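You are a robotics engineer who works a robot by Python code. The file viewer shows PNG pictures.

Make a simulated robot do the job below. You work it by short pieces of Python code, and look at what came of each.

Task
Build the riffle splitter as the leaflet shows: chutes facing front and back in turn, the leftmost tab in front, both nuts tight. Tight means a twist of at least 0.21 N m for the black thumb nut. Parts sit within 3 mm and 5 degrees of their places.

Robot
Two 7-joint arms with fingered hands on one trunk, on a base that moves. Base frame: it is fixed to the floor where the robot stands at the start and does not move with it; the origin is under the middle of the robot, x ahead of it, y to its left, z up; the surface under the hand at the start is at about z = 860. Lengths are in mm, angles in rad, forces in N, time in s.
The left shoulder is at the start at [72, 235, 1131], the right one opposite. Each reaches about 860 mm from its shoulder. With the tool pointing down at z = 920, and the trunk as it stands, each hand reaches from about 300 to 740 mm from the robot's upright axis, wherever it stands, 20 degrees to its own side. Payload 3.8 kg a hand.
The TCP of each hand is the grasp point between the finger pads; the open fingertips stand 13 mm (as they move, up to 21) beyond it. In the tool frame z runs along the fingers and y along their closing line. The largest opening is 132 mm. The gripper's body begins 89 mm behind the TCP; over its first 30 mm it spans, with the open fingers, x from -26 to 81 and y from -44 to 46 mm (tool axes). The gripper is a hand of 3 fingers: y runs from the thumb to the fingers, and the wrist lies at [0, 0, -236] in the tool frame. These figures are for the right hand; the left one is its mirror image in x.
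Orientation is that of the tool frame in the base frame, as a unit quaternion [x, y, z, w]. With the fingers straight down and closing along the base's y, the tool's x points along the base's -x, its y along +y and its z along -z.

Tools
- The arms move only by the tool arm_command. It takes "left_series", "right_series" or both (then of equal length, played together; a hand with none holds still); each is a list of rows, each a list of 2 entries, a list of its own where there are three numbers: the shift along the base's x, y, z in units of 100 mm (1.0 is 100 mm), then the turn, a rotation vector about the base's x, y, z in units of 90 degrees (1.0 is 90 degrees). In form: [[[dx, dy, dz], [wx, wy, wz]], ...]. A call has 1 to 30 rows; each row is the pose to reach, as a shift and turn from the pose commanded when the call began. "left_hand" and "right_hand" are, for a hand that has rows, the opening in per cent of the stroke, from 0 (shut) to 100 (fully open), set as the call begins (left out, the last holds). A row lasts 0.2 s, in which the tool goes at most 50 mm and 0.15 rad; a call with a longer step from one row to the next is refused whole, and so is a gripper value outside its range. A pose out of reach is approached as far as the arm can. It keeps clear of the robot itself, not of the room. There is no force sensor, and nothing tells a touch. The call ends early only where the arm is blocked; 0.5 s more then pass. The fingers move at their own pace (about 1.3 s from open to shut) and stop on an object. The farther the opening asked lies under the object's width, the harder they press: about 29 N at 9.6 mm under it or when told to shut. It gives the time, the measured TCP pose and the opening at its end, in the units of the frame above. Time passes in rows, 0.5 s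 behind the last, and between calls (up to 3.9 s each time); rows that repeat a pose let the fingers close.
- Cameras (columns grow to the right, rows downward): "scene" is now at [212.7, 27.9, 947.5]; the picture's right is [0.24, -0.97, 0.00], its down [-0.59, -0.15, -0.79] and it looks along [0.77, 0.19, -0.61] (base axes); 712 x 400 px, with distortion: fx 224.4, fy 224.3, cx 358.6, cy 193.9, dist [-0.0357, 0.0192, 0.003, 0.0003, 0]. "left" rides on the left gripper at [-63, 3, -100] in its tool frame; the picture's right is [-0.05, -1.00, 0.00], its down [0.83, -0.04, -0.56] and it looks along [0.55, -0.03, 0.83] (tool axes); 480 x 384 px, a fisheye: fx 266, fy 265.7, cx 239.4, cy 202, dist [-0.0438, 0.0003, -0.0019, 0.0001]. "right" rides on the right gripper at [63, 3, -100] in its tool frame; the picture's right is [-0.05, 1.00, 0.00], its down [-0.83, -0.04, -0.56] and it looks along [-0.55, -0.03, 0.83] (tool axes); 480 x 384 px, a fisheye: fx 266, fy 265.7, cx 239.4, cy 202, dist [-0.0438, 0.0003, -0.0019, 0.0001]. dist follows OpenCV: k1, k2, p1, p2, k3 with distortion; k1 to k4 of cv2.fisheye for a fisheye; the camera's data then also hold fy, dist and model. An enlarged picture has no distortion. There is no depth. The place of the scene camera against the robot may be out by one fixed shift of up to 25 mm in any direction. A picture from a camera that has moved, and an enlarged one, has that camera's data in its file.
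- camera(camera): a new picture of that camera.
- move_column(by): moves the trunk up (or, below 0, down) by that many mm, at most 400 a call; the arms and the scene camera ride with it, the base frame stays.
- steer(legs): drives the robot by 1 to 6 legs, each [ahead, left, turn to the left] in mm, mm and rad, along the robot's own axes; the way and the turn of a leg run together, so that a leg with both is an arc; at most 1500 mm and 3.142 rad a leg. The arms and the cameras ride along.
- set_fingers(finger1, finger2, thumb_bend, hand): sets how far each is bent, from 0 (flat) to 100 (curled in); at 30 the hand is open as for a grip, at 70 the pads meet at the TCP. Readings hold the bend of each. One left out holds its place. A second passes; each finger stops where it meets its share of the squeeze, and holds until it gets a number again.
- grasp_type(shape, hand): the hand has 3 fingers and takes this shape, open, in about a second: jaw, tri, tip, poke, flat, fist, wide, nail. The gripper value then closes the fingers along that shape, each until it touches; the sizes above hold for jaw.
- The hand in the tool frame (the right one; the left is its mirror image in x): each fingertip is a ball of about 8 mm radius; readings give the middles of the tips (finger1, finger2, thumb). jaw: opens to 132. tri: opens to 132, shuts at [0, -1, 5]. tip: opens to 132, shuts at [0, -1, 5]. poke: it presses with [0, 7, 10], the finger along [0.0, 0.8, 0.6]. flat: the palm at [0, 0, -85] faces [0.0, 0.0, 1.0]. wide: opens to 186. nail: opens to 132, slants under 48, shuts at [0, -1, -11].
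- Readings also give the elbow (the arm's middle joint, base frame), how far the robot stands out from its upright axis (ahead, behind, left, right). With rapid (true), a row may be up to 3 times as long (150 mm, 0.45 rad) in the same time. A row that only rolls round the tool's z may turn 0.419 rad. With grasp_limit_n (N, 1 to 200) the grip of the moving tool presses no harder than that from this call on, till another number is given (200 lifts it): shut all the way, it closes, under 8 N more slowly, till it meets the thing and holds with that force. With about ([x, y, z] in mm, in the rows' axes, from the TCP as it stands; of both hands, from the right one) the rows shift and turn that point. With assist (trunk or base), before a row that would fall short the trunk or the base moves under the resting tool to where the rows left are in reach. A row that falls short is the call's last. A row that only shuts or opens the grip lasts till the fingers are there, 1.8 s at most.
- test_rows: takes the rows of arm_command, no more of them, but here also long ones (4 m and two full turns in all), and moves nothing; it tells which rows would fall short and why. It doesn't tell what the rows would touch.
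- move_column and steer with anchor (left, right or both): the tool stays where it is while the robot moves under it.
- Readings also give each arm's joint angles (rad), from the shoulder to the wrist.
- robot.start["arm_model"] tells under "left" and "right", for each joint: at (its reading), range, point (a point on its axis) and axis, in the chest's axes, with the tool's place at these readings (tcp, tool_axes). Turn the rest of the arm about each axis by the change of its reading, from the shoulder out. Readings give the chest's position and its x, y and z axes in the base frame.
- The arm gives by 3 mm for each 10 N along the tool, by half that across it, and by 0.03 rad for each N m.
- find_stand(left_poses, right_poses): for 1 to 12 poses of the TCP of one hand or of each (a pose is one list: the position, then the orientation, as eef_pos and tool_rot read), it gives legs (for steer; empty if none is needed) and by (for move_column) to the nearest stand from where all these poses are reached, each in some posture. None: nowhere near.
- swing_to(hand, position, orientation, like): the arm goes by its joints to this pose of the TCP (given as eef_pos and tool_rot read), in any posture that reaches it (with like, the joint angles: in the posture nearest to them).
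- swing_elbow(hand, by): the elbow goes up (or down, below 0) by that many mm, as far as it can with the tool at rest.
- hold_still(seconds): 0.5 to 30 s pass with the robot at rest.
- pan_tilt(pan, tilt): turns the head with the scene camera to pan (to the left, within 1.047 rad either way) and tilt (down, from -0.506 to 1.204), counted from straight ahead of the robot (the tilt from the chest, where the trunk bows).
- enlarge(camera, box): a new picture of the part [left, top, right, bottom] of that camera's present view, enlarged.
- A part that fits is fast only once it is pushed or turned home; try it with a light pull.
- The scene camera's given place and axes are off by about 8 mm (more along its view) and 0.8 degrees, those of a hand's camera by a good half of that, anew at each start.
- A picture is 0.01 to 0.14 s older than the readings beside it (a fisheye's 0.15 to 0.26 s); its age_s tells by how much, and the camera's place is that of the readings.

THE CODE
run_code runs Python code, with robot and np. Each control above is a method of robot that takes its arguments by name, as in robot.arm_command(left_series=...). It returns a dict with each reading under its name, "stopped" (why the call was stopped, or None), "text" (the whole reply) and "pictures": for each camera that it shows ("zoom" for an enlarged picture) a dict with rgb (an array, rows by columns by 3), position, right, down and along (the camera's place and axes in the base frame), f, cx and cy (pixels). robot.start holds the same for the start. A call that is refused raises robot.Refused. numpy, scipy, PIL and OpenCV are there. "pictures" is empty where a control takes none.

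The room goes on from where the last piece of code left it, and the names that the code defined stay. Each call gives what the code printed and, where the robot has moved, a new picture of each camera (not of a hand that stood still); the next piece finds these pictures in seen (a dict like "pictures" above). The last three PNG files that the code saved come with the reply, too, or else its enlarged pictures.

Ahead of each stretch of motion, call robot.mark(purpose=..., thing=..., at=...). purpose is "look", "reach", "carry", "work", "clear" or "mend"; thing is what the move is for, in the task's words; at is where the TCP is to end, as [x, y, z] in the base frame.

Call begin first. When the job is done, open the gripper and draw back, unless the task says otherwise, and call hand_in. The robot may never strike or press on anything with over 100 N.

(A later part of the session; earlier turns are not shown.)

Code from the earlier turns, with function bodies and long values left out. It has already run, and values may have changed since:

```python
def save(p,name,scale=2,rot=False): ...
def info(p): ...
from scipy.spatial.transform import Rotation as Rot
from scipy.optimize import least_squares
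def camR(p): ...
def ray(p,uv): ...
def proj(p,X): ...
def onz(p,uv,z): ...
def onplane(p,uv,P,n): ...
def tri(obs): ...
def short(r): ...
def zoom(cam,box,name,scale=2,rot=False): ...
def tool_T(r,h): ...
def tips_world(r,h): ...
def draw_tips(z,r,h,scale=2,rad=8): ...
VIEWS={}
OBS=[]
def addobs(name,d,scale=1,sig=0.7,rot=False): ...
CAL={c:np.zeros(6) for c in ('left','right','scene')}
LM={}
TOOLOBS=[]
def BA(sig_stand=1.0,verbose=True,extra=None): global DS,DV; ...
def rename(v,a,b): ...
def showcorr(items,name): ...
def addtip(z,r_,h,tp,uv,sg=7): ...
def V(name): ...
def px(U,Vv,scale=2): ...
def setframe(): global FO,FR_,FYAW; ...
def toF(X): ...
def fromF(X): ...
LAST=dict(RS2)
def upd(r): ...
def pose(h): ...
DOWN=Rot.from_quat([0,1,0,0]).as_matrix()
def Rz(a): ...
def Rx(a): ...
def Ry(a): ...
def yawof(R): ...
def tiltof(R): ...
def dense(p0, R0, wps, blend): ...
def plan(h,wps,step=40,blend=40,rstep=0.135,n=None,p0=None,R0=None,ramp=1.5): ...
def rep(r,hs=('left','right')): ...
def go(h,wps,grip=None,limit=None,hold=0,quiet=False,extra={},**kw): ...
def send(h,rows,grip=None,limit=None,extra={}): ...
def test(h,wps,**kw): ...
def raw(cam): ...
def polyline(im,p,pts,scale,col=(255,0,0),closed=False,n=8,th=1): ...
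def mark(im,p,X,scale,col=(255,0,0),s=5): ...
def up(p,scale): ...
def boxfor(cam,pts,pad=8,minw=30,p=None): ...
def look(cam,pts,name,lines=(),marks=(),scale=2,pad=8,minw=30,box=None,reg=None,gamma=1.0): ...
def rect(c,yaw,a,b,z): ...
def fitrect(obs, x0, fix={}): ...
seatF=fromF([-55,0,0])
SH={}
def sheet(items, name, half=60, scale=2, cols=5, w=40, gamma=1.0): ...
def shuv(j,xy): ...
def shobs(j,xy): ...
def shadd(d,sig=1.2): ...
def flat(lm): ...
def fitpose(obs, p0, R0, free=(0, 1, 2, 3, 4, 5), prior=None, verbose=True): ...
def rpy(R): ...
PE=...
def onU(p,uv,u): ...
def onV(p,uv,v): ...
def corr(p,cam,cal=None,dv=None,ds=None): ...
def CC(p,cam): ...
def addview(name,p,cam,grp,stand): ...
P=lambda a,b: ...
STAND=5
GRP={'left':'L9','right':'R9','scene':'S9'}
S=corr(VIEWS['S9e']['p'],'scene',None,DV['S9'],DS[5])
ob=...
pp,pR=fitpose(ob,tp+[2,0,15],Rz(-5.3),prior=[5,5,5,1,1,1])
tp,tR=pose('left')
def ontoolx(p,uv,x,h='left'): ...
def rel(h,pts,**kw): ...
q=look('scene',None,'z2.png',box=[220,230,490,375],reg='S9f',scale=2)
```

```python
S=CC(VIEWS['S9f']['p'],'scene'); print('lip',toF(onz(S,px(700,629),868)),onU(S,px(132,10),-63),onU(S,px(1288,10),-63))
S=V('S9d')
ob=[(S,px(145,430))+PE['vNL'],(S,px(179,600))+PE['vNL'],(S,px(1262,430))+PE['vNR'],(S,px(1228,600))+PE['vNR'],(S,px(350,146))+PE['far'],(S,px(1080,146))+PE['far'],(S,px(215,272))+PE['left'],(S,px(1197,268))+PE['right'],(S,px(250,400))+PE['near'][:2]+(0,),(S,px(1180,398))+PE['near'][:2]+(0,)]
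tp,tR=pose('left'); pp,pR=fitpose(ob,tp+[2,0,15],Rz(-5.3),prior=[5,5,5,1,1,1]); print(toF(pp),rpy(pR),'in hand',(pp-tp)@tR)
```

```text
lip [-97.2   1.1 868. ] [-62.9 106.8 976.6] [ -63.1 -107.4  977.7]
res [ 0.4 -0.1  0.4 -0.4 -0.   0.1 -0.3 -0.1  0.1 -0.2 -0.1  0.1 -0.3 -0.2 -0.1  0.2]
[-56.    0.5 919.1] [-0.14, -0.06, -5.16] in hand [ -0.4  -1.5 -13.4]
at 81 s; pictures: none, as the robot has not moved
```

```python
robot.mark(purpose="clear", thing="second pan", at=[258,199,1060])
tp,tR=pose('left')
rows=[[[0,0,0],[0,0,0]]]*3+plan('left',[([tp[0],tp[1],1060],None)],step=40)
r=send('left',rows,grip=68); rep(r,('left',))
cN=(LM['hNL']+LM['hNR'])/2; cF=(LM['hFL']+LM['hFR'])/2; d=LM['hNL']-LM['hNR']; ycomb=-np.degrees(np.arctan2(d[0],d[1])); print(cN,cF,ycomb)
robot.mark(purpose="reach", thing="first comb", at=[float(cN[0]),float(cN[1]),883])
r=go('left',[([290,300,1085],None),([cN[0]-10,cN[1]-20,1070],None),([cN[0],cN[1],990],Rz(90+ycomb)@DOWN),([cN[0],cN[1],925],None)],grip=24,blend=60)
print(r['left_fingertips'])
GRP['left']='L10'
def combl(c,yaw): return rect(c,yaw,14.5,248,882)
q=look('left',None,'z1.png',[combl(cN,ycomb),combl(cF,ycomb)],[LM[k] for k in ('hNL','hNR','hFL','hFR')],box=[130,0,380,345],reg='L10a',scale=2.5,gamma=0.6)
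q=look('scene',None,'z2.png',box=[220,230,490,375],reg='S9g',scale=1.5)
```

```text
t=84.3 left: [ 258.7  198.  1058.8] yaw 84.65 tilt [0.24, -0.09] open 89.7 | base [-170.6, 227.0, -0.014] chest [-190.2, 226.0, 1183.3] stopped None  
[347.8 552.4 882.1] [397.5 548.  882. ] -5.246815438864613
t=87.6 left: [347.4 551.6 923.1] yaw 84.57 tilt [-0.16, 0.01] open 32.0 | base [-170.6, 227.0, -0.014] chest [-191.3, 224.9, 1183.5] stopped None  
[[-12.6, 23.0, 4.7], [11.7, 23.2, 4.7], [0.5, -24.7, 3.5]]
at 88 s; pictures: scene, left, z1.png, z2.png
```

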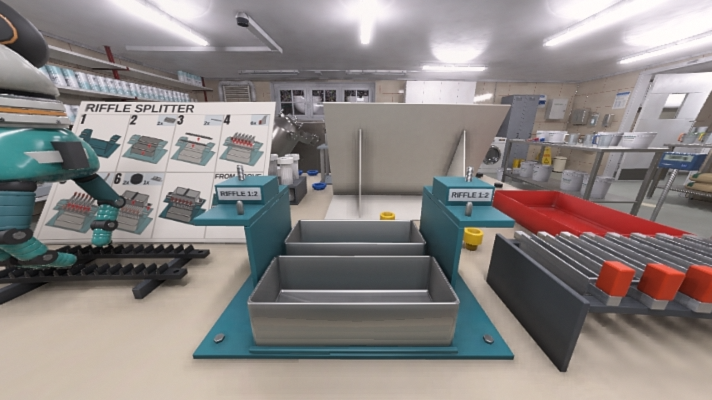

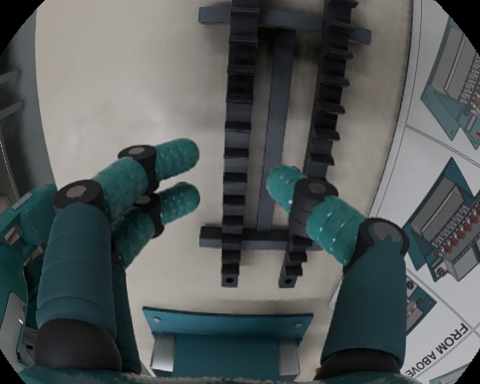

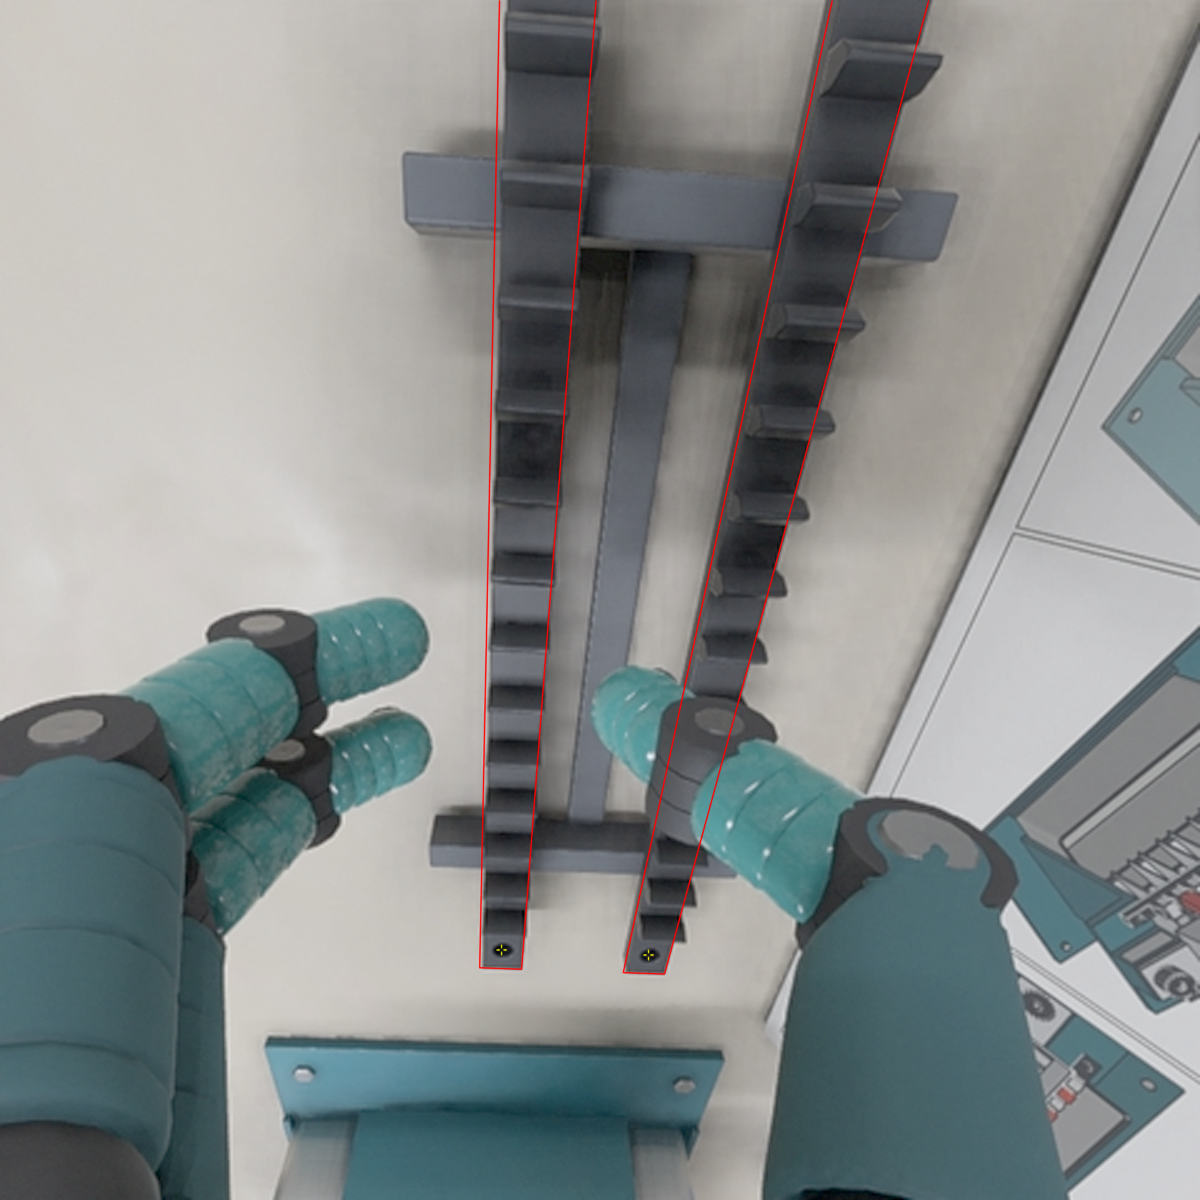

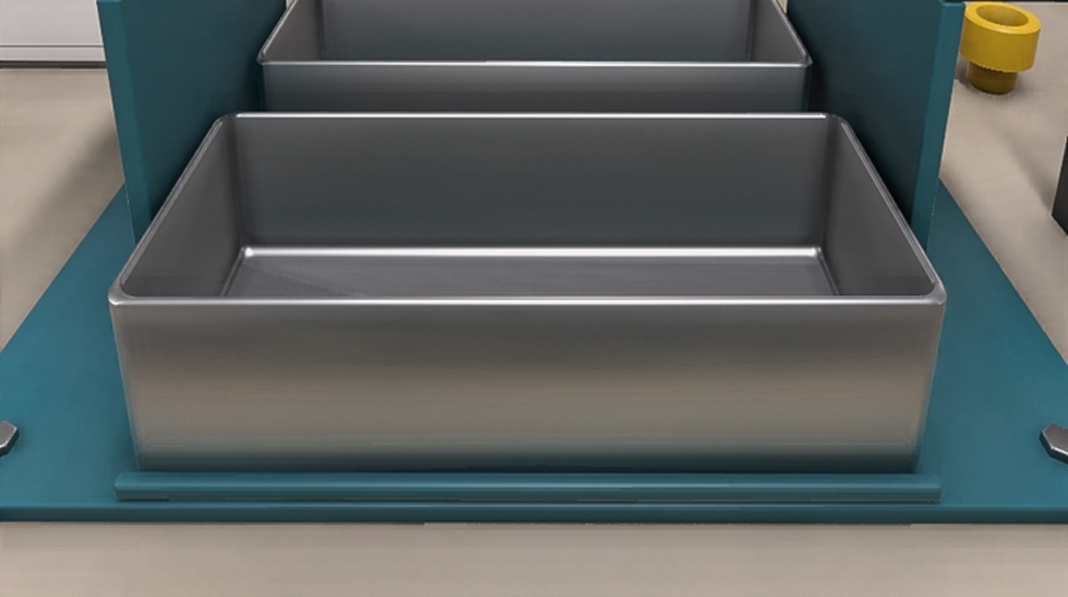

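```python
r=go('left',[([cN[0]-0.3,cN[1],883.3],Rz(90+ycomb-0.1)@DOWN)],step=20)
r=upd(robot.arm_command(left_series=[[[0,0,0],[0,0,0]]],left_hand=0,grasp_limit_n=18)); rep(r,('left',)); print(r['left_fingertips'])
q=look('left',None,'z1.png',[combl(cN,ycomb)],[LM[k] for k in ('hNL','hNR','hFL','hFR')],box=[150,80,350,345],reg='L10b',scale=2,gamma=0.6)
```

```text
t=88.8 left: [346.7 553.  884. ] yaw 84.57 tilt [-0.16, 0.01] open 32.0 | base [-170.6, 227.0, -0.014] chest [-191.2, 224.9, 1183.5] stopped None  
t=90.3 left: [346.8 553.  884.4] yaw 84.65 tilt [-0.16, 0.01] open 11.0 | base [-170.6, 227.0, -0.014] chest [-191.2, 224.9, 1183.5] stopped None  
[[-12.0, 11.4, 5.5], [12.6, 12.2, 4.6], [0.0, -15.1, 3.7]]
at 90 s; pictures: scene, left, z1.png
```

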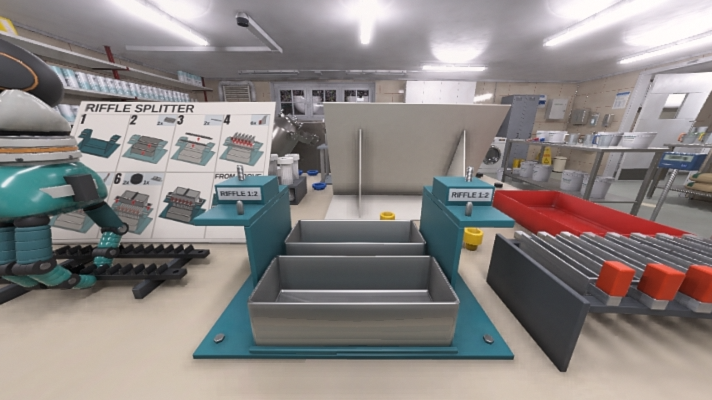

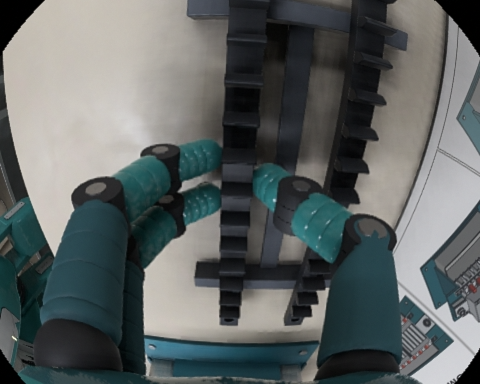

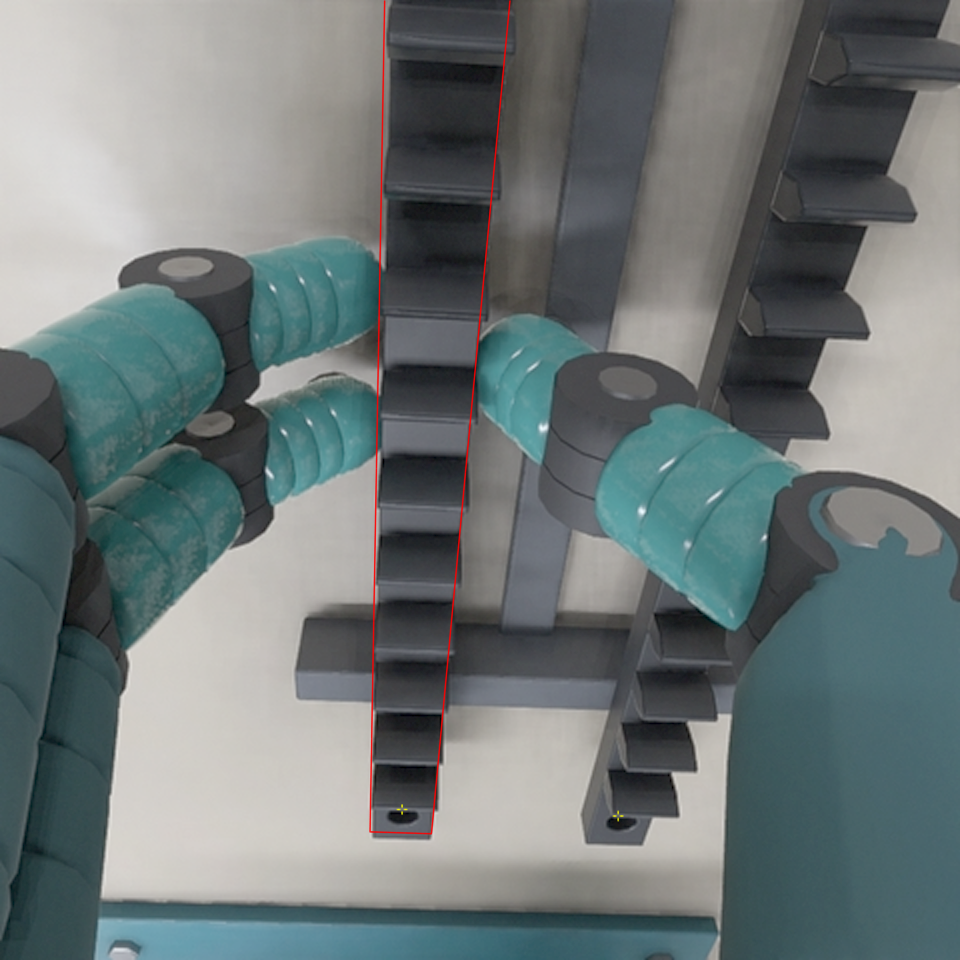

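```python
pinB=(LM['pFL']+LM['pFR'])/2; pinN=(LM['pNL']+LM['pNR'])/2; print(toF(pinB),toF(pinN))
FY=np.degrees(FYAW)
robot.mark(purpose="carry", thing="first comb", at=[float(pinB[0]),float(pinB[1]),998])
tp,tR=pose('left'); tg=fromF([52-1.3,0,0])
r=go('left',[([tp[0],tp[1],1065],None),([tg[0],tg[1],1065],Rz(90+FY)@DOWN),([tg[0],tg[1],1019],None)],blend=[70,35],step=38)
GRP['left']='L11'; GRP['scene']='S10'
print(toF(pose('left')[0]),r['left_fingertips'])
def combhold(zoff=-2.3,yoff=-1.4):
    tp,tR=pose('left'); return [tp+tR@np.array([x,yoff,-zoff]) for x in (-114.2,114.2)]
hL,hR=combhold()
sheet([('scene',('hL',hL)),('scene',('hR',hR)),('left',('hR',hR)),('scene','pFL'),('scene','pFR'),('left','pFR')],'z1.png',half=100,cols=3,gamma=0.6)
q=look('scene',None,'z2.png',box=[235,130,480,240],reg='S10a',scale=2,gamma=0.7)
```

```text
[  52.1   -0.  1002.3] [ -51.9   -0.1 1002.3]
t=94.2 left: [ 366.   189.6 1020.1] yaw 85.06 tilt [0.25, 0.23] open 10.1 | base [-170.6, 227.0, -0.014] chest [-189.7, 226.3, 1182.4] stopped None  
[  51.3    0.8 1020.1] [[-12.0, 11.4, 5.5], [12.6, 12.2, 4.6], [0.1, -13.5, 3.3]]
at 94 s; pictures: scene, left, z1.png, z2.png
```

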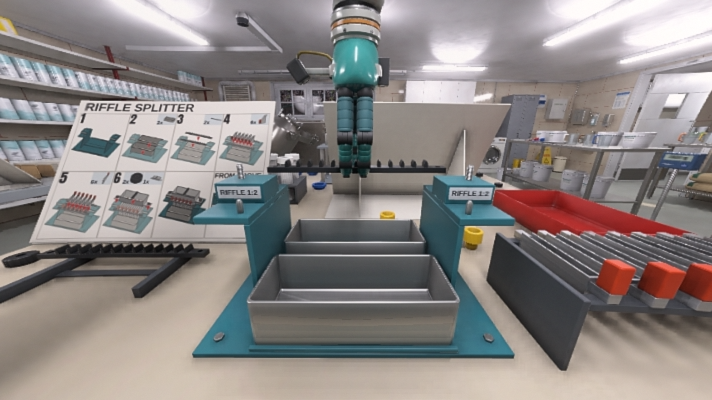

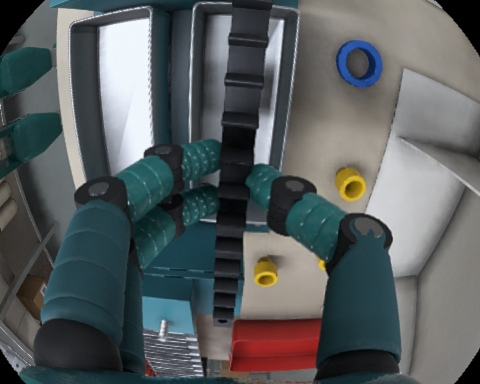

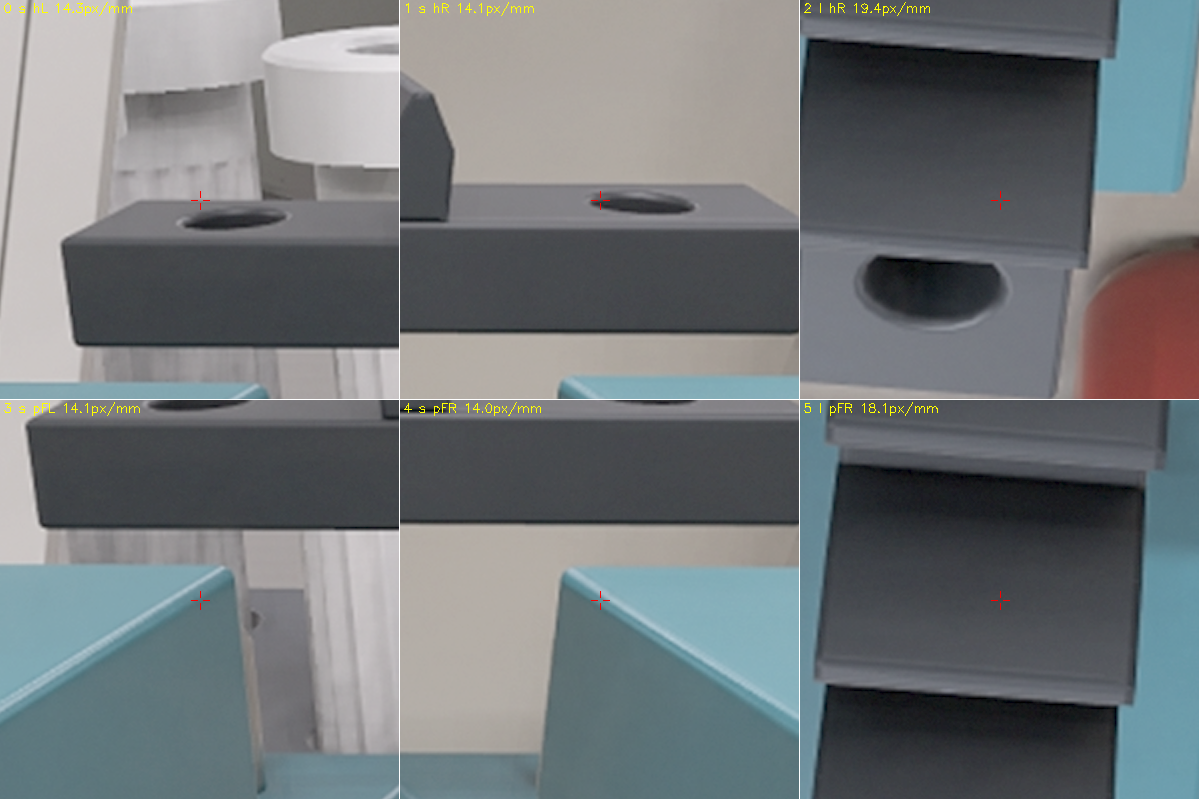

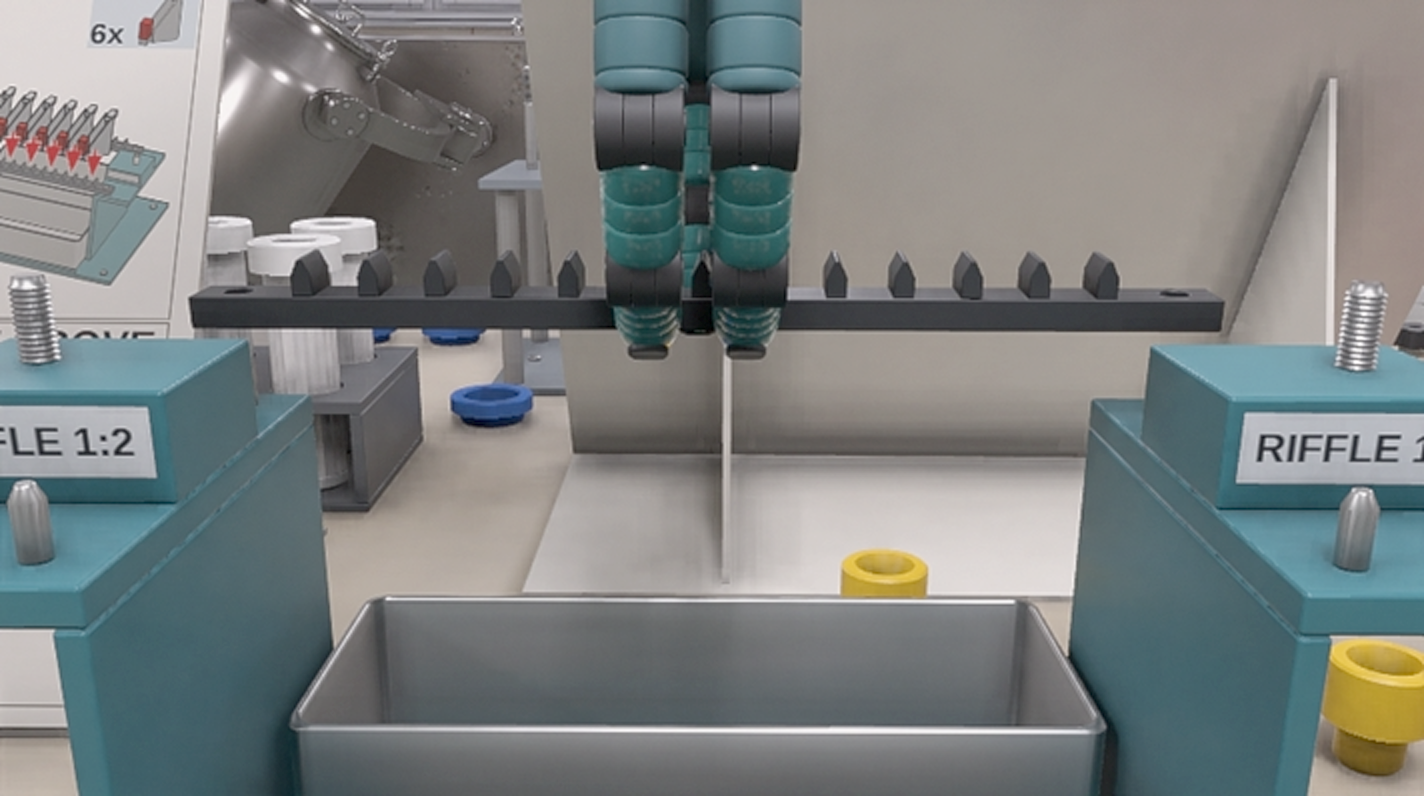

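```python
obs_holes={'sL':(SH[0]['z'],shuv(0,(234,218))),'sR':(SH[1]['z'],shuv(1,(642,203))),'lR':(SH[2]['z'],shuv(2,(934,286)))}
CUR={}
def key(p): return tuple(np.round(np.r_[p['position'],p['along']],4))
def CC(p,cam):
    p.setdefault('hd',LAST['robot x, y, heading'][2]); return corr(p,cam,None,CUR.get(key(p)),DS.get(STAND))
def refine(cam,obs,sp=1.2,sr=0.003,verbose=True):
    # obs: (pic, X, uv); solves this view's reading error
    def res(x,det=False):
        out=[]
        for p,X,uv in obs:
            q=corr(p,cam,None,x,DS.get(STAND)); o,d=ray(q,uv); e=np.cross(np.array(X)-o,d); out+=list(e/0.25)
        if det: return np.linalg.norm(np.array(out).reshape(-1,3),axis=1)*0.25
        return np.r_[out,x[:3]/sp,x[3:]/sr]
    s=least_squares(res,np.zeros(6),x_scale=[1,1,1,.003,.003,.003],loss='soft_l1',f_scale=2); CUR[key(obs[0][0])]=s.x
    if verbose: print('refine',cam,s.x[:3],s.x[3:]*1000,'res',res(s.x,True).round(2).tolist())
    return s.x
def shrefine(d,**kw):
    for cam in ('scene','left','right'):
        ob=[(SH[j]['z'],LM[SH[j]['nm']],shuv(j,xy)) for j,xy in d.items() if SH[j]['cam']==cam]
        if ob: refine(cam,ob,**kw)
sheet([('scene',k) for k in ('sL','sR','pNL','pNR','bNL','bNR')]+[('left',k) for k in ('sR','pNR','y2','y3')],'z1.png')
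q=look('left',None,'z2.png',marks=[LM['sL'],LM['pNL'],LM['pFL'],hL],box=[60,0,420,60],reg='L11a',scale=2.5,gamma=0.6)
```

```text
at 94 s; pictures: z1.png, z2.png
```

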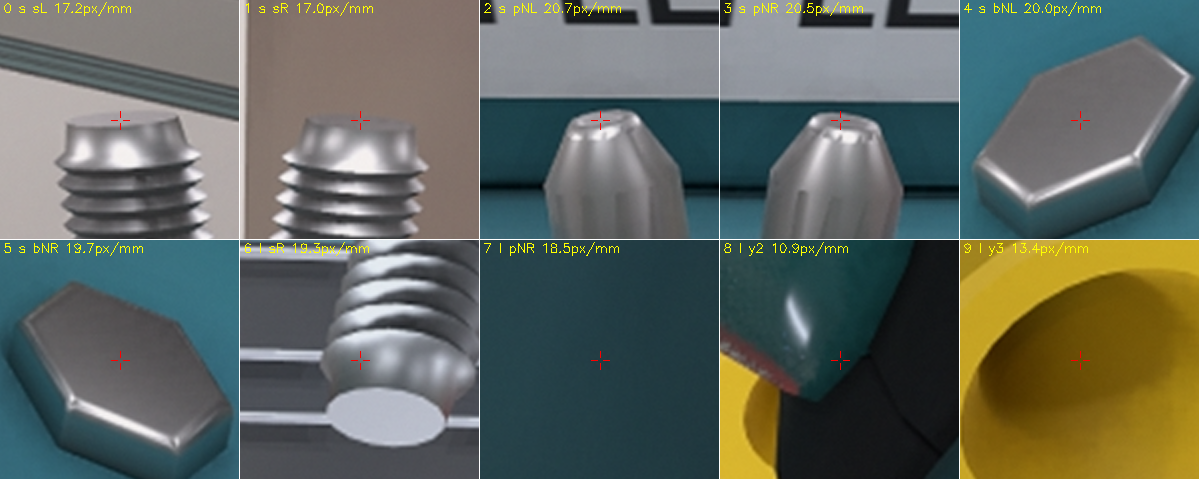

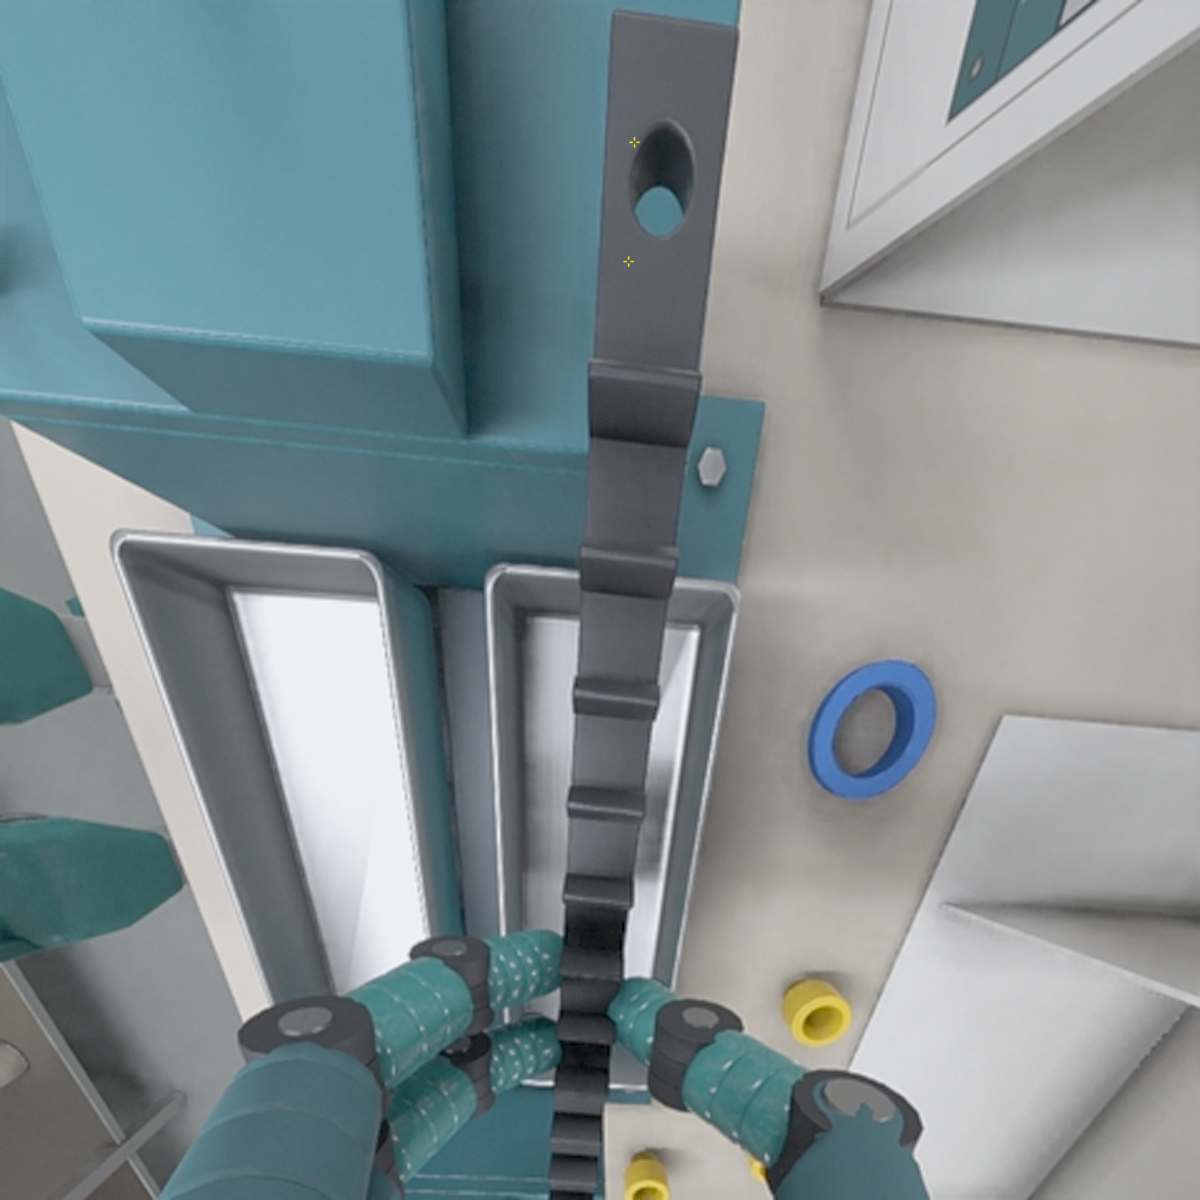

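```python
shadd({0:(122,120),1:(362,121),2:(604,122),3:(843,124),4:(1083,116),5:(123,363),6:(386,417)})
addobs('L11a',dict(bFL=(711,468),y3=(822,1020),blue=(876,730),cFL=(765,403),brd=(1003,716)),2.5,0.6)
addobs('L10a',dict(hNR=(501,950),hFR=(648,955),bNL=(304,1074),bFL=(684,1085)),2.5,0.6)
VIEWS['L10b']['grp']='L10b'; addobs('L10b',dict(hFR=(621,823),bNL=(124,950)),2,0.7)
import inspect
def BA(sig_stand=0.7,verbose=True,extra=None,sp=0.7,sr=0.002):
    cnt={}
    for o in OBS: cnt[o[1]]=cnt.get(o[1],0)+1
    names=sorted(k for k in cnt if cnt[k]>=2); obs=[o for o in OBS if o[1] in names]
    for n in names:
        if n not in LM: LM[n]=tri([(corr(VIEWS[o[0]]['p'],VIEWS[o[0]]['cam']),o[2]) for o in obs if o[1]==n])[0]
    grps=sorted({VIEWS[o[0]]['grp'] for o in obs}); stands=sorted({VIEWS[o[0]]['stand'] for o in obs})
    gi={g:i for i,g in enumerate(grps)}; si={g:i for i,g in enumerate(stands)}; li={g:i for i,g in enumerate(names)}; ci={'left':0,'right':1,'scene':2}
    pos=[];Rm=[];dc=[];W=[];hd=[]
    def add(p,uv,sg):
        R=camR(p); u,_,vt=np.linalg.svd(R); R=u@vt; q=dict(p); q['right'],q['down'],q['along']=R.T
        d0=ray(q,uv)[1]@R; J=np.c_[(ray(q,np.array(uv)+[1,0])[1]@R-d0),(ray(q,np.array(uv)+[0,1])[1]@R-d0)]
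        pos.append(p['position']); Rm.append(R); dc.append(d0); W.append(np.linalg.pinv(J)/sg); hd.append(p.get('hd',0.))
    for o in obs: add(VIEWS[o[0]]['p'],o[2],o[3])
    for p,cam,X,uv,sg in TOOLOBS: add(p,uv,sg)
    pos,Rm,dc,W,hd=map(np.array,(pos,Rm,dc,W,hd)); n=len(obs)
    C=np.array([ci[VIEWS[o[0]]['cam']] for o in obs]+[ci[t[1]] for t in TOOLOBS]); G=np.array([gi[VIEWS[o[0]]['grp']] for o in obs]); Sx=np.array([si[VIEWS[o[0]]['stand']] for o in obs]); Lx=np.array([li[o[1]] for o in obs])
    TX=np.array([t[2] for t in TOOLOBS]); c0=np.array([300,200,0.])
    x0=np.r_[CAL['left'],CAL['right'],CAL['scene'],CAL['shift'],np.zeros(6*len(grps)+3*len(stands)),np.concatenate([LM[k] for k in names])]
    i1=21+6*len(grps); i2=i1+3*len(stands)
    def res(x,det=False):
        cal=x[:18].reshape(3,6); sh=x[18:21]; dv=x[21:i1].reshape(-1,6); ds=x[i1:i2].reshape(-1,3); lm=x[i2:].reshape(-1,3)
        P=pos+np.einsum('nij,nj->ni',Rm,cal[C,:3])+(C==2)[:,None]*np.c_[np.cos(hd)*sh[0]-np.sin(hd)*sh[1],np.sin(hd)*sh[0]+np.cos(hd)*sh[1],np.full(len(hd),sh[2])]
        R=Rm@Rot.from_rotvec(cal[:,3:]).as_matrix()[C]
        P[:n]+=dv[G,:3]; R[:n]=Rot.from_rotvec(dv[:,3:]).as_matrix()[G]@R[:n]
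        Z=Rot.from_rotvec(np.c_[0*ds[:,:2],ds[:,2]]).as_matrix()[Sx]; P[:n]=np.einsum('nij,nj->ni',Z,P[:n]-c0)+c0+np.c_[ds[Sx,:2],np.zeros(n)]; R[:n]=Z@R[:n]
        v=np.einsum('nji,nj->ni',R,np.vstack([lm[Lx],TX])-P); v/=np.linalg.norm(v,axis=1)[:,None]; e=np.einsum('nij,nj->ni',W,v-dc)
        if det: return e
        out=[e.ravel(),(cal/np.array([[3]*3+[.006]*3]*2+[[6]*3+[.01]*3])).ravel(),sh/12,(dv/np.array([sp]*3+[sr]*3)).ravel(),(ds/np.array([sig_stand,sig_stand,sig_stand/1000])).ravel()]
        if extra: out.append(extra(dict(zip(names,lm))))
        return np.concatenate(out)
    s=least_squares(res,x0,loss='soft_l1',f_scale=2,x_scale='jac'); x=s.x
    CAL.update(left=x[:6],right=x[6:12],scene=x[12:18],shift=x[18:21]); LM.update(dict(zip(names,x[i2:].reshape(-1,3).copy())))
    DV.clear(); DV.update(dict(zip(grps,x[21:i1].reshape(-1,6)))); DS.update(dict(zip(stands,x[i1:i2].reshape(-1,3)))); CUR.clear(); setframe()
    for v in VIEWS.values():
        if v['grp'] in DV: CUR[key(v['p'])]=DV[v['grp']]
    if verbose:
        cov=np.sqrt(np.diag(np.linalg.pinv(s.jac.T@s.jac)))
        for j,c in enumerate(('left','right','scene')): print(c,CAL[c][:3],CAL[c][3:]*1000,'+-',cov[6*j:6*j+3],cov[6*j+3:6*j+6]*1000)
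        e=res(x,True); print('shift',CAL['shift'],'rms',np.sqrt((e**2).mean()),'big',[(o[0],o[1],ee.round(1).tolist()) for o,ee in zip(obs,e) if np.hypot(*ee)>2.5],'tips',e[n:].round(1).tolist())
        print('FO',FO,np.degrees(FYAW))
    return s
s=BA(extra=flat)
print({g:(DV[g][:3].round(1).tolist(),(DV[g][3:]*1000).round(1).tolist()) for g in ('L10','L10b','L11','S10')})
zz=VIEWS['L11a']['p']
hLw=tri([(CC(obs_holes['sL'][0],'scene'),obs_holes['sL'][1]),(CC(zz,'left'),P(663,178))]); hRw=tri([(CC(obs_holes['sR'][0],'scene'),obs_holes['sR'][1]),(CC(obs_holes['lR'][0],'left'),obs_holes['lR'][1])])
print('holes',toF(hLw[0]),hLw[1],toF(hRw[0]),hRw[1],'pins',toF(LM['pFL']),toF(LM['pFR']))
```

```text
left [2.7 3.7 0.9] [ 1.1  7.4 -2.5] +- [0.5 0.5 0.6] [1.5 1.6 1.5]
right [-1.3 -0.2  0.4] [-2.5 -4.2 -4.7] +- [0.6 0.5 0.6] [1.9 1.9 1.7]
scene [-2.1 -4.7 -9.8] [-0.2 -9.5 -8.5] +- [1.4 2.8 0.9] [1.7 1.9 1.2]
shift [  1.6   1.1 -11.8] rms 0.5371722157020097 big [] tips [[-0.3, -1.5], [-0.1, -0.4], [-0.3, 1.0], [-0.1, -0.6], [-0.5, 0.3], [-0.1, 0.8]]
FO [315.3 193.5   0. ] -5.282602519232863
{'L10': ([0.3, -0.1, 0.3], [-0.8, -0.5, -0.1]), 'L10b': ([-0.1, 0.4, -0.4], [0.1, 1.3, 0.4]), 'L11': ([-0.7, 0.4, -1.4], [2.0, 0.2, -0.4]), 'S10': ([0.0, -0.1, 0.1], [-0.4, -0.0, 0.4])}
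holes [  54.   114.  1016.8] [0.2, 0.2] [  48.5 -114.7 1018.3] [0.3, 0.3] pins [  52.3  114.5 1002.3] [  51.9 -114.4 1002.3]
at 94 s; pictures: none, as the robot has not moved
```

```python
def align(h,cur,want,dz,step=6,lev=True,first=0.5,hold=0):
    # cur, want: two points each (world); rigid move of the held part, applied to the tool
    cur=np.array(cur,float); want=np.array(want,float); tp,tR=pose(h)
    a=cur[0]-cur[1]; b=want[0]-want[1]
    if not lev: b[2]=a[2]
    a/=np.linalg.norm(a); b/=np.linalg.norm(b); ax=np.cross(a,b); R=Rot.from_rotvec(ax).as_matrix()
    c=cur.mean(0); w=want.mean(0); w[2]=c[2]+dz
    tg=R@(tp-c)+w; mid=tg.copy(); mid[2]=tp[2]+dz*first
    print('move',(tg-tp)@FR_,'turn',np.degrees(ax@FR_).round(2).tolist())
    return go(h,[(mid,R@tR),(tg,None)],step=step,blend=2,hold=hold)
inhand=[(np.array(x)-pose('left')[0])@pose('left')[1] for x in (hLw[0],hRw[0])]
r=align('left',[hLw[0],hRw[0]],[LM['pFL'],LM['pFR']],-5.0)
def inw(h,pts): tp,tR=pose(h); return [tp+tR@p for p in pts]
hL,hR=inw('left',inhand); print(toF(hL),toF(hR)); GRP['left']='L12'; GRP['scene']='S11'
sheet([('scene',('hL',hL)),('scene',('hR',hR)),('left',('hR',hR)),('scene','sL'),('scene','sR'),('left','sR')],'z1.png',half=80,cols=3,gamma=0.6)
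q=look('left',None,'z2.png',marks=[LM['bFL'],LM['pFL'],hL],box=[60,0,420,60],reg='L12a',scale=2,gamma=0.6)
```

```text
move [ 0.8  0.4 -5. ] turn [0.37, -0.0, 1.29]
t=94.9 left: [ 365.5  190.3 1013.1] yaw 85.87 tilt [0.25, 0.23] open 10.1 | base [-170.6, 227.0, -0.014] chest [-189.5, 226.4, 1182.4] stopped None  
[  51.8  114.7 1009.8] [  49.5 -114.  1011.3]
at 95 s; pictures: scene, left, z1.png, z2.png
```

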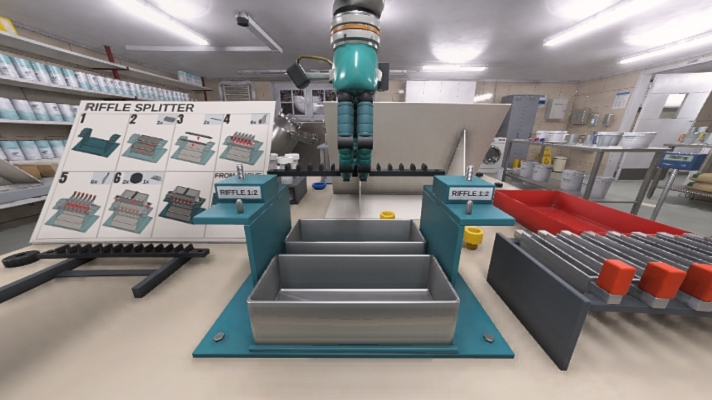

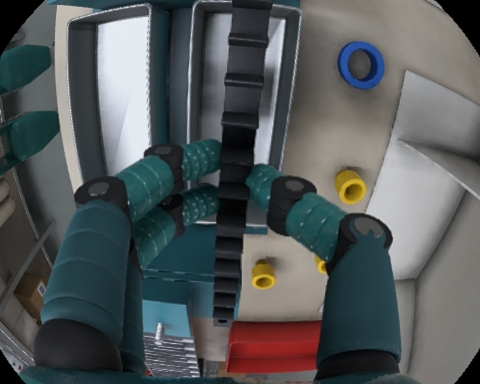

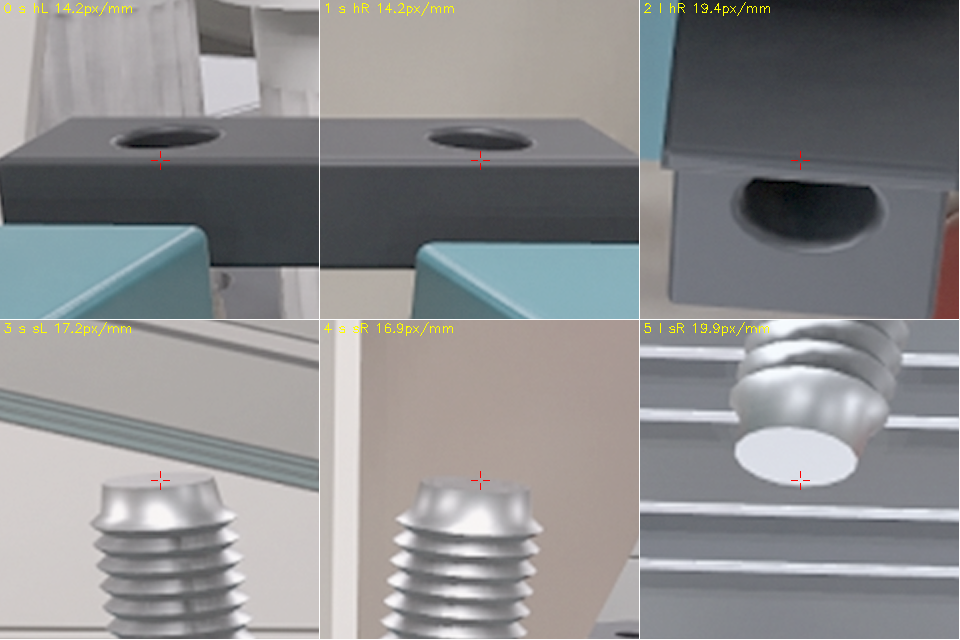

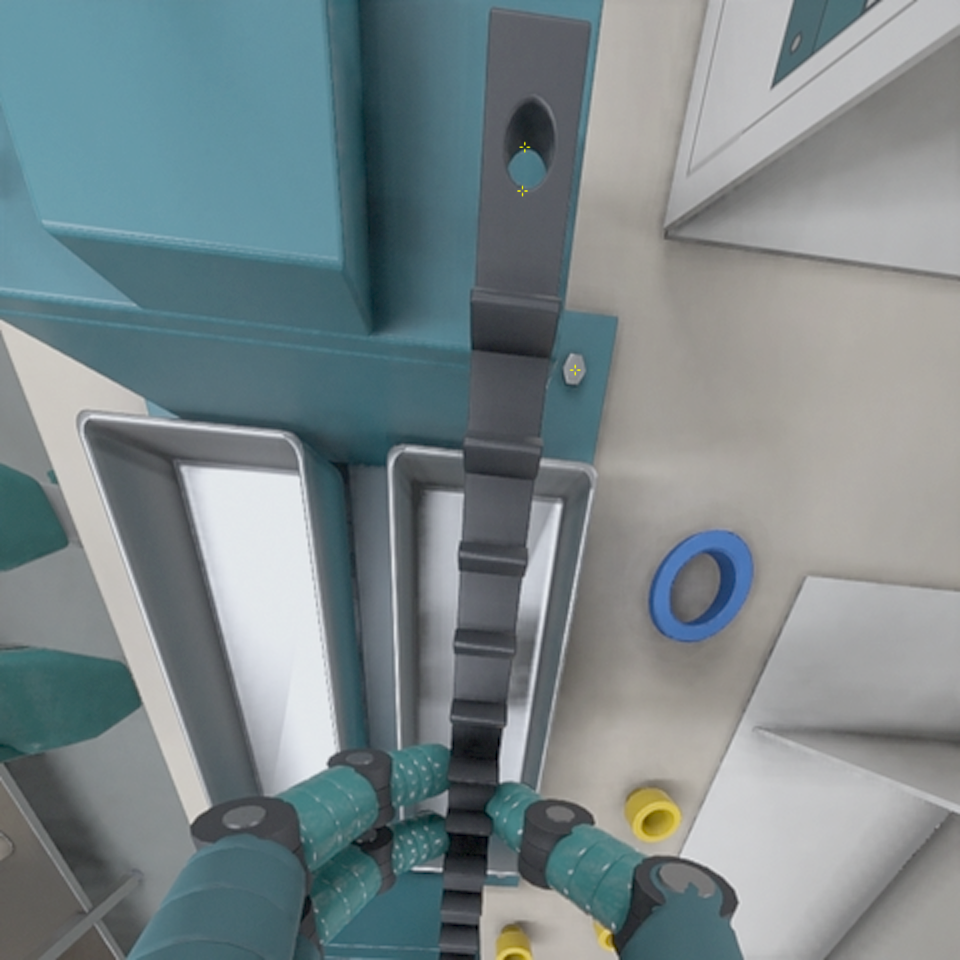

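```python
zz=VIEWS['L12a']['p']
refine('left',[(SH[5]['z'],LM['sR'],shuv(5,(796,456))),(zz,LM['bFL'],px(574,369)),(zz,LM['y3'],px(657,818)),(zz,LM['cFL'],px(618,317))])
shrefine({3:(159,480),4:(475,483)})
hLw=tri([shobs(0,(168,137)),(CC(zz,'left'),px(529,143))]); hRw=tri([shobs(1,(481,138)),shobs(2,(810,208))])
print('holes',toF(hLw[0]),hLw[1],toF(hRw[0]),hRw[1],'pins',toF(LM['pFL']),toF(LM['pFR']))
```

```text
refine left [-0.9 -1.5  1.5] [ 1.3 -4.7  1.6] res [0.53, 0.46, 1.72, 0.11]
refine scene [-0.2 -0.1  0.1] [-0.6 -0.1 -0.1] res [0.01, 0.02]
holes [  52.1  113.8 1011.4] [0.1, 0.1] [  50.2 -115.  1014. ] [1.2, 1.2] pins [  52.3  114.5 1002.3] [  51.9 -114.4 1002.3]
at 95 s; pictures: none, as the robot has not moved
```

```python
r=rel('left',[(0.8,0.5,-1,0.45),(0.8,0.5,-3.5,0.45),(0.8,0.5,-7,0.45),(0.8,0.5,-11,0.45),(0.8,0.5,-14.5,0.45),(0.8,0.5,-16.5,0.45)])
GRP['left']='L13'; GRP['scene']='S12'
q=look('scene',None,'z1.png',[[fromF([45,-100,996]),fromF([45,100,996])],[fromF([45,-100,988]),fromF([45,100,988])]],box=[255,140,460,230],scale=2,gamma=0.7)
q=look('left',None,'z2.png',marks=[LM['bFL'],LM['pFL']],box=[60,0,420,60],scale=1.5,gamma=0.6)
q=look('left',[LM['pFR']],'z3.png',marks=[LM['pFR']],minw=60,scale=1,gamma=0.6)
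```

```text
t=96.4 left: [366.3 191.4 998.1] yaw 86.19 tilt [0.08, 0.08] open 10.1 | base [-170.7, 227.0, -0.014] chest [-190.1, 226.3, 1182.4] stopped None  
F [ 51.    2.6 998.1]
at 96 s; pictures: scene, left, z1.png, z2.png, z3.png
```

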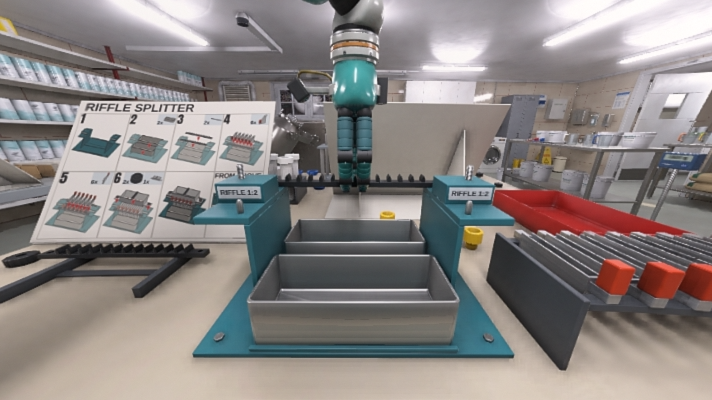

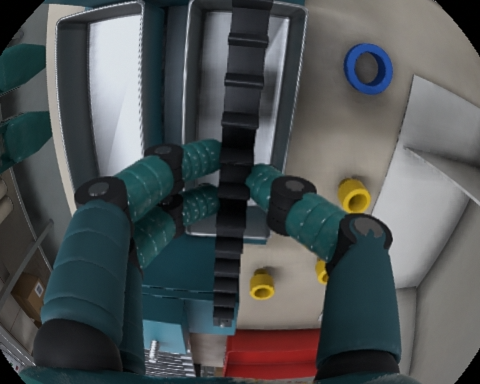

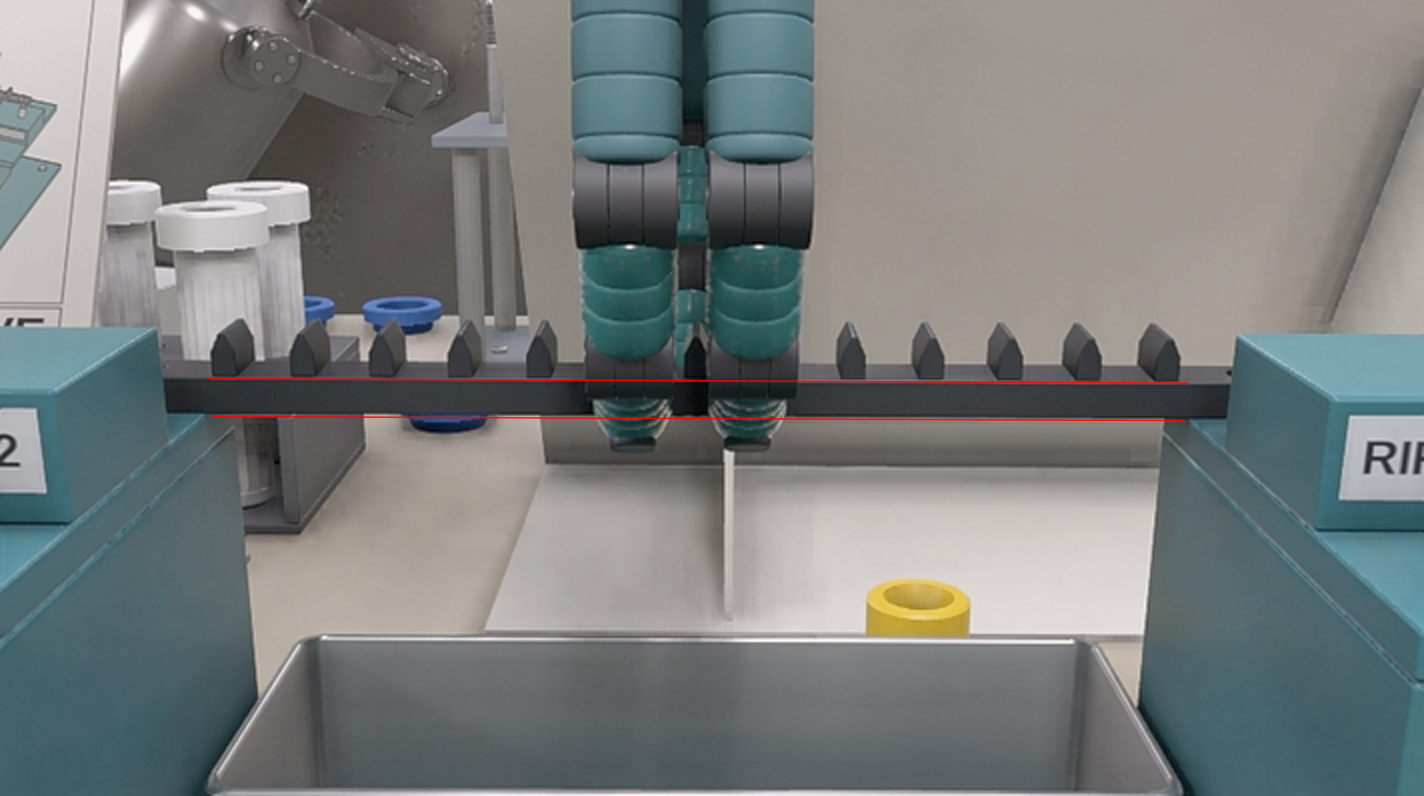

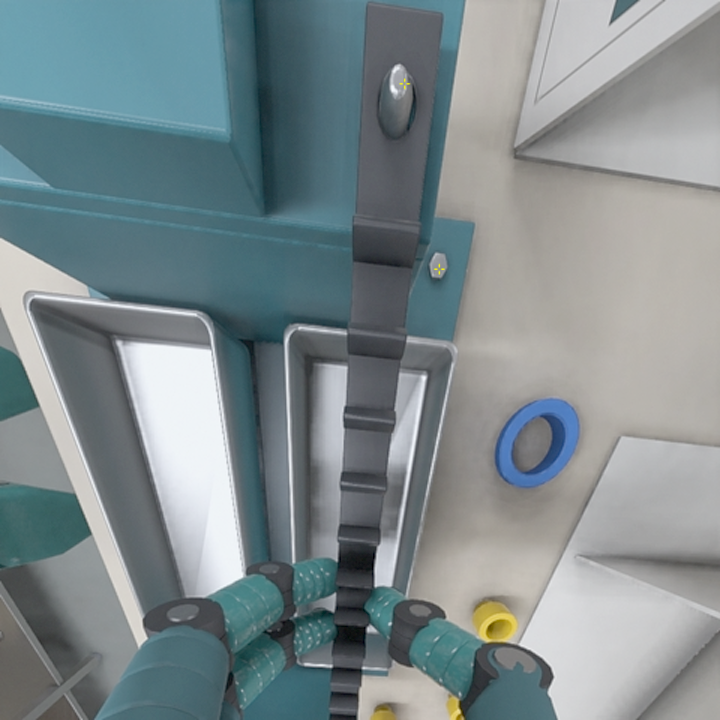

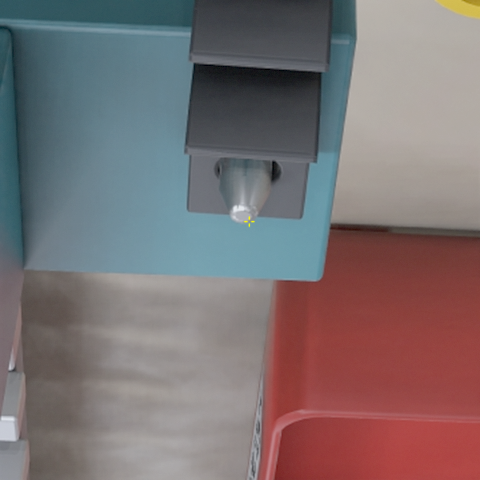

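```python
robot.mark(purpose="clear", thing="first comb", at=[366,191,1060])
r=rel('left',[(0,0,-0.8),(0,0,-0.8)],left_hand=24)
robot.mark(purpose="reach", thing="second comb", at=[float(cF[0]),float(cF[1]),883])
tp,tR=pose('left')
r=go('left',[([tp[0],tp[1],1075],None),([cF[0]-10,cF[1]-10,1075],None),([cF[0],cF[1],990],Rz(90+ycomb)@DOWN),([cF[0],cF[1],920],None)],blend=[40,60,30])
GRP['left']='L14'
q=look('left',None,'z1.png',[combl(cF,ycomb)],[LM[k] for k in ('hFL','hFR')],box=[130,0,380,345],reg='L14a',scale=2,gamma=0.6)
q=look('scene',None,'z2.png',[[fromF([45,-100,996]),fromF([45,100,996])],[fromF([45,-100,988]),fromF([45,100,988])]],box=[255,140,460,230],scale=2,gamma=0.7,reg='S13a')
```

```text
t=97.7 left: [367.2 189.9 997.7] yaw 86.44 tilt [0.25, 0.07] open 31.7 | base [-170.6, 227.0, -0.014] chest [-189.6, 226.4, 1182.4] stopped None  
F [ 52.1   1.2 997.7]
t=101.3 left: [397.8 549.5 920.2] yaw 84.97 tilt [0.1, 0.4] open 31.7 | base [-170.6, 227.0, -0.014] chest [-190.9, 225.8, 1183.2] stopped None
at 101 s; pictures: scene, left, z1.png, z2.png
```

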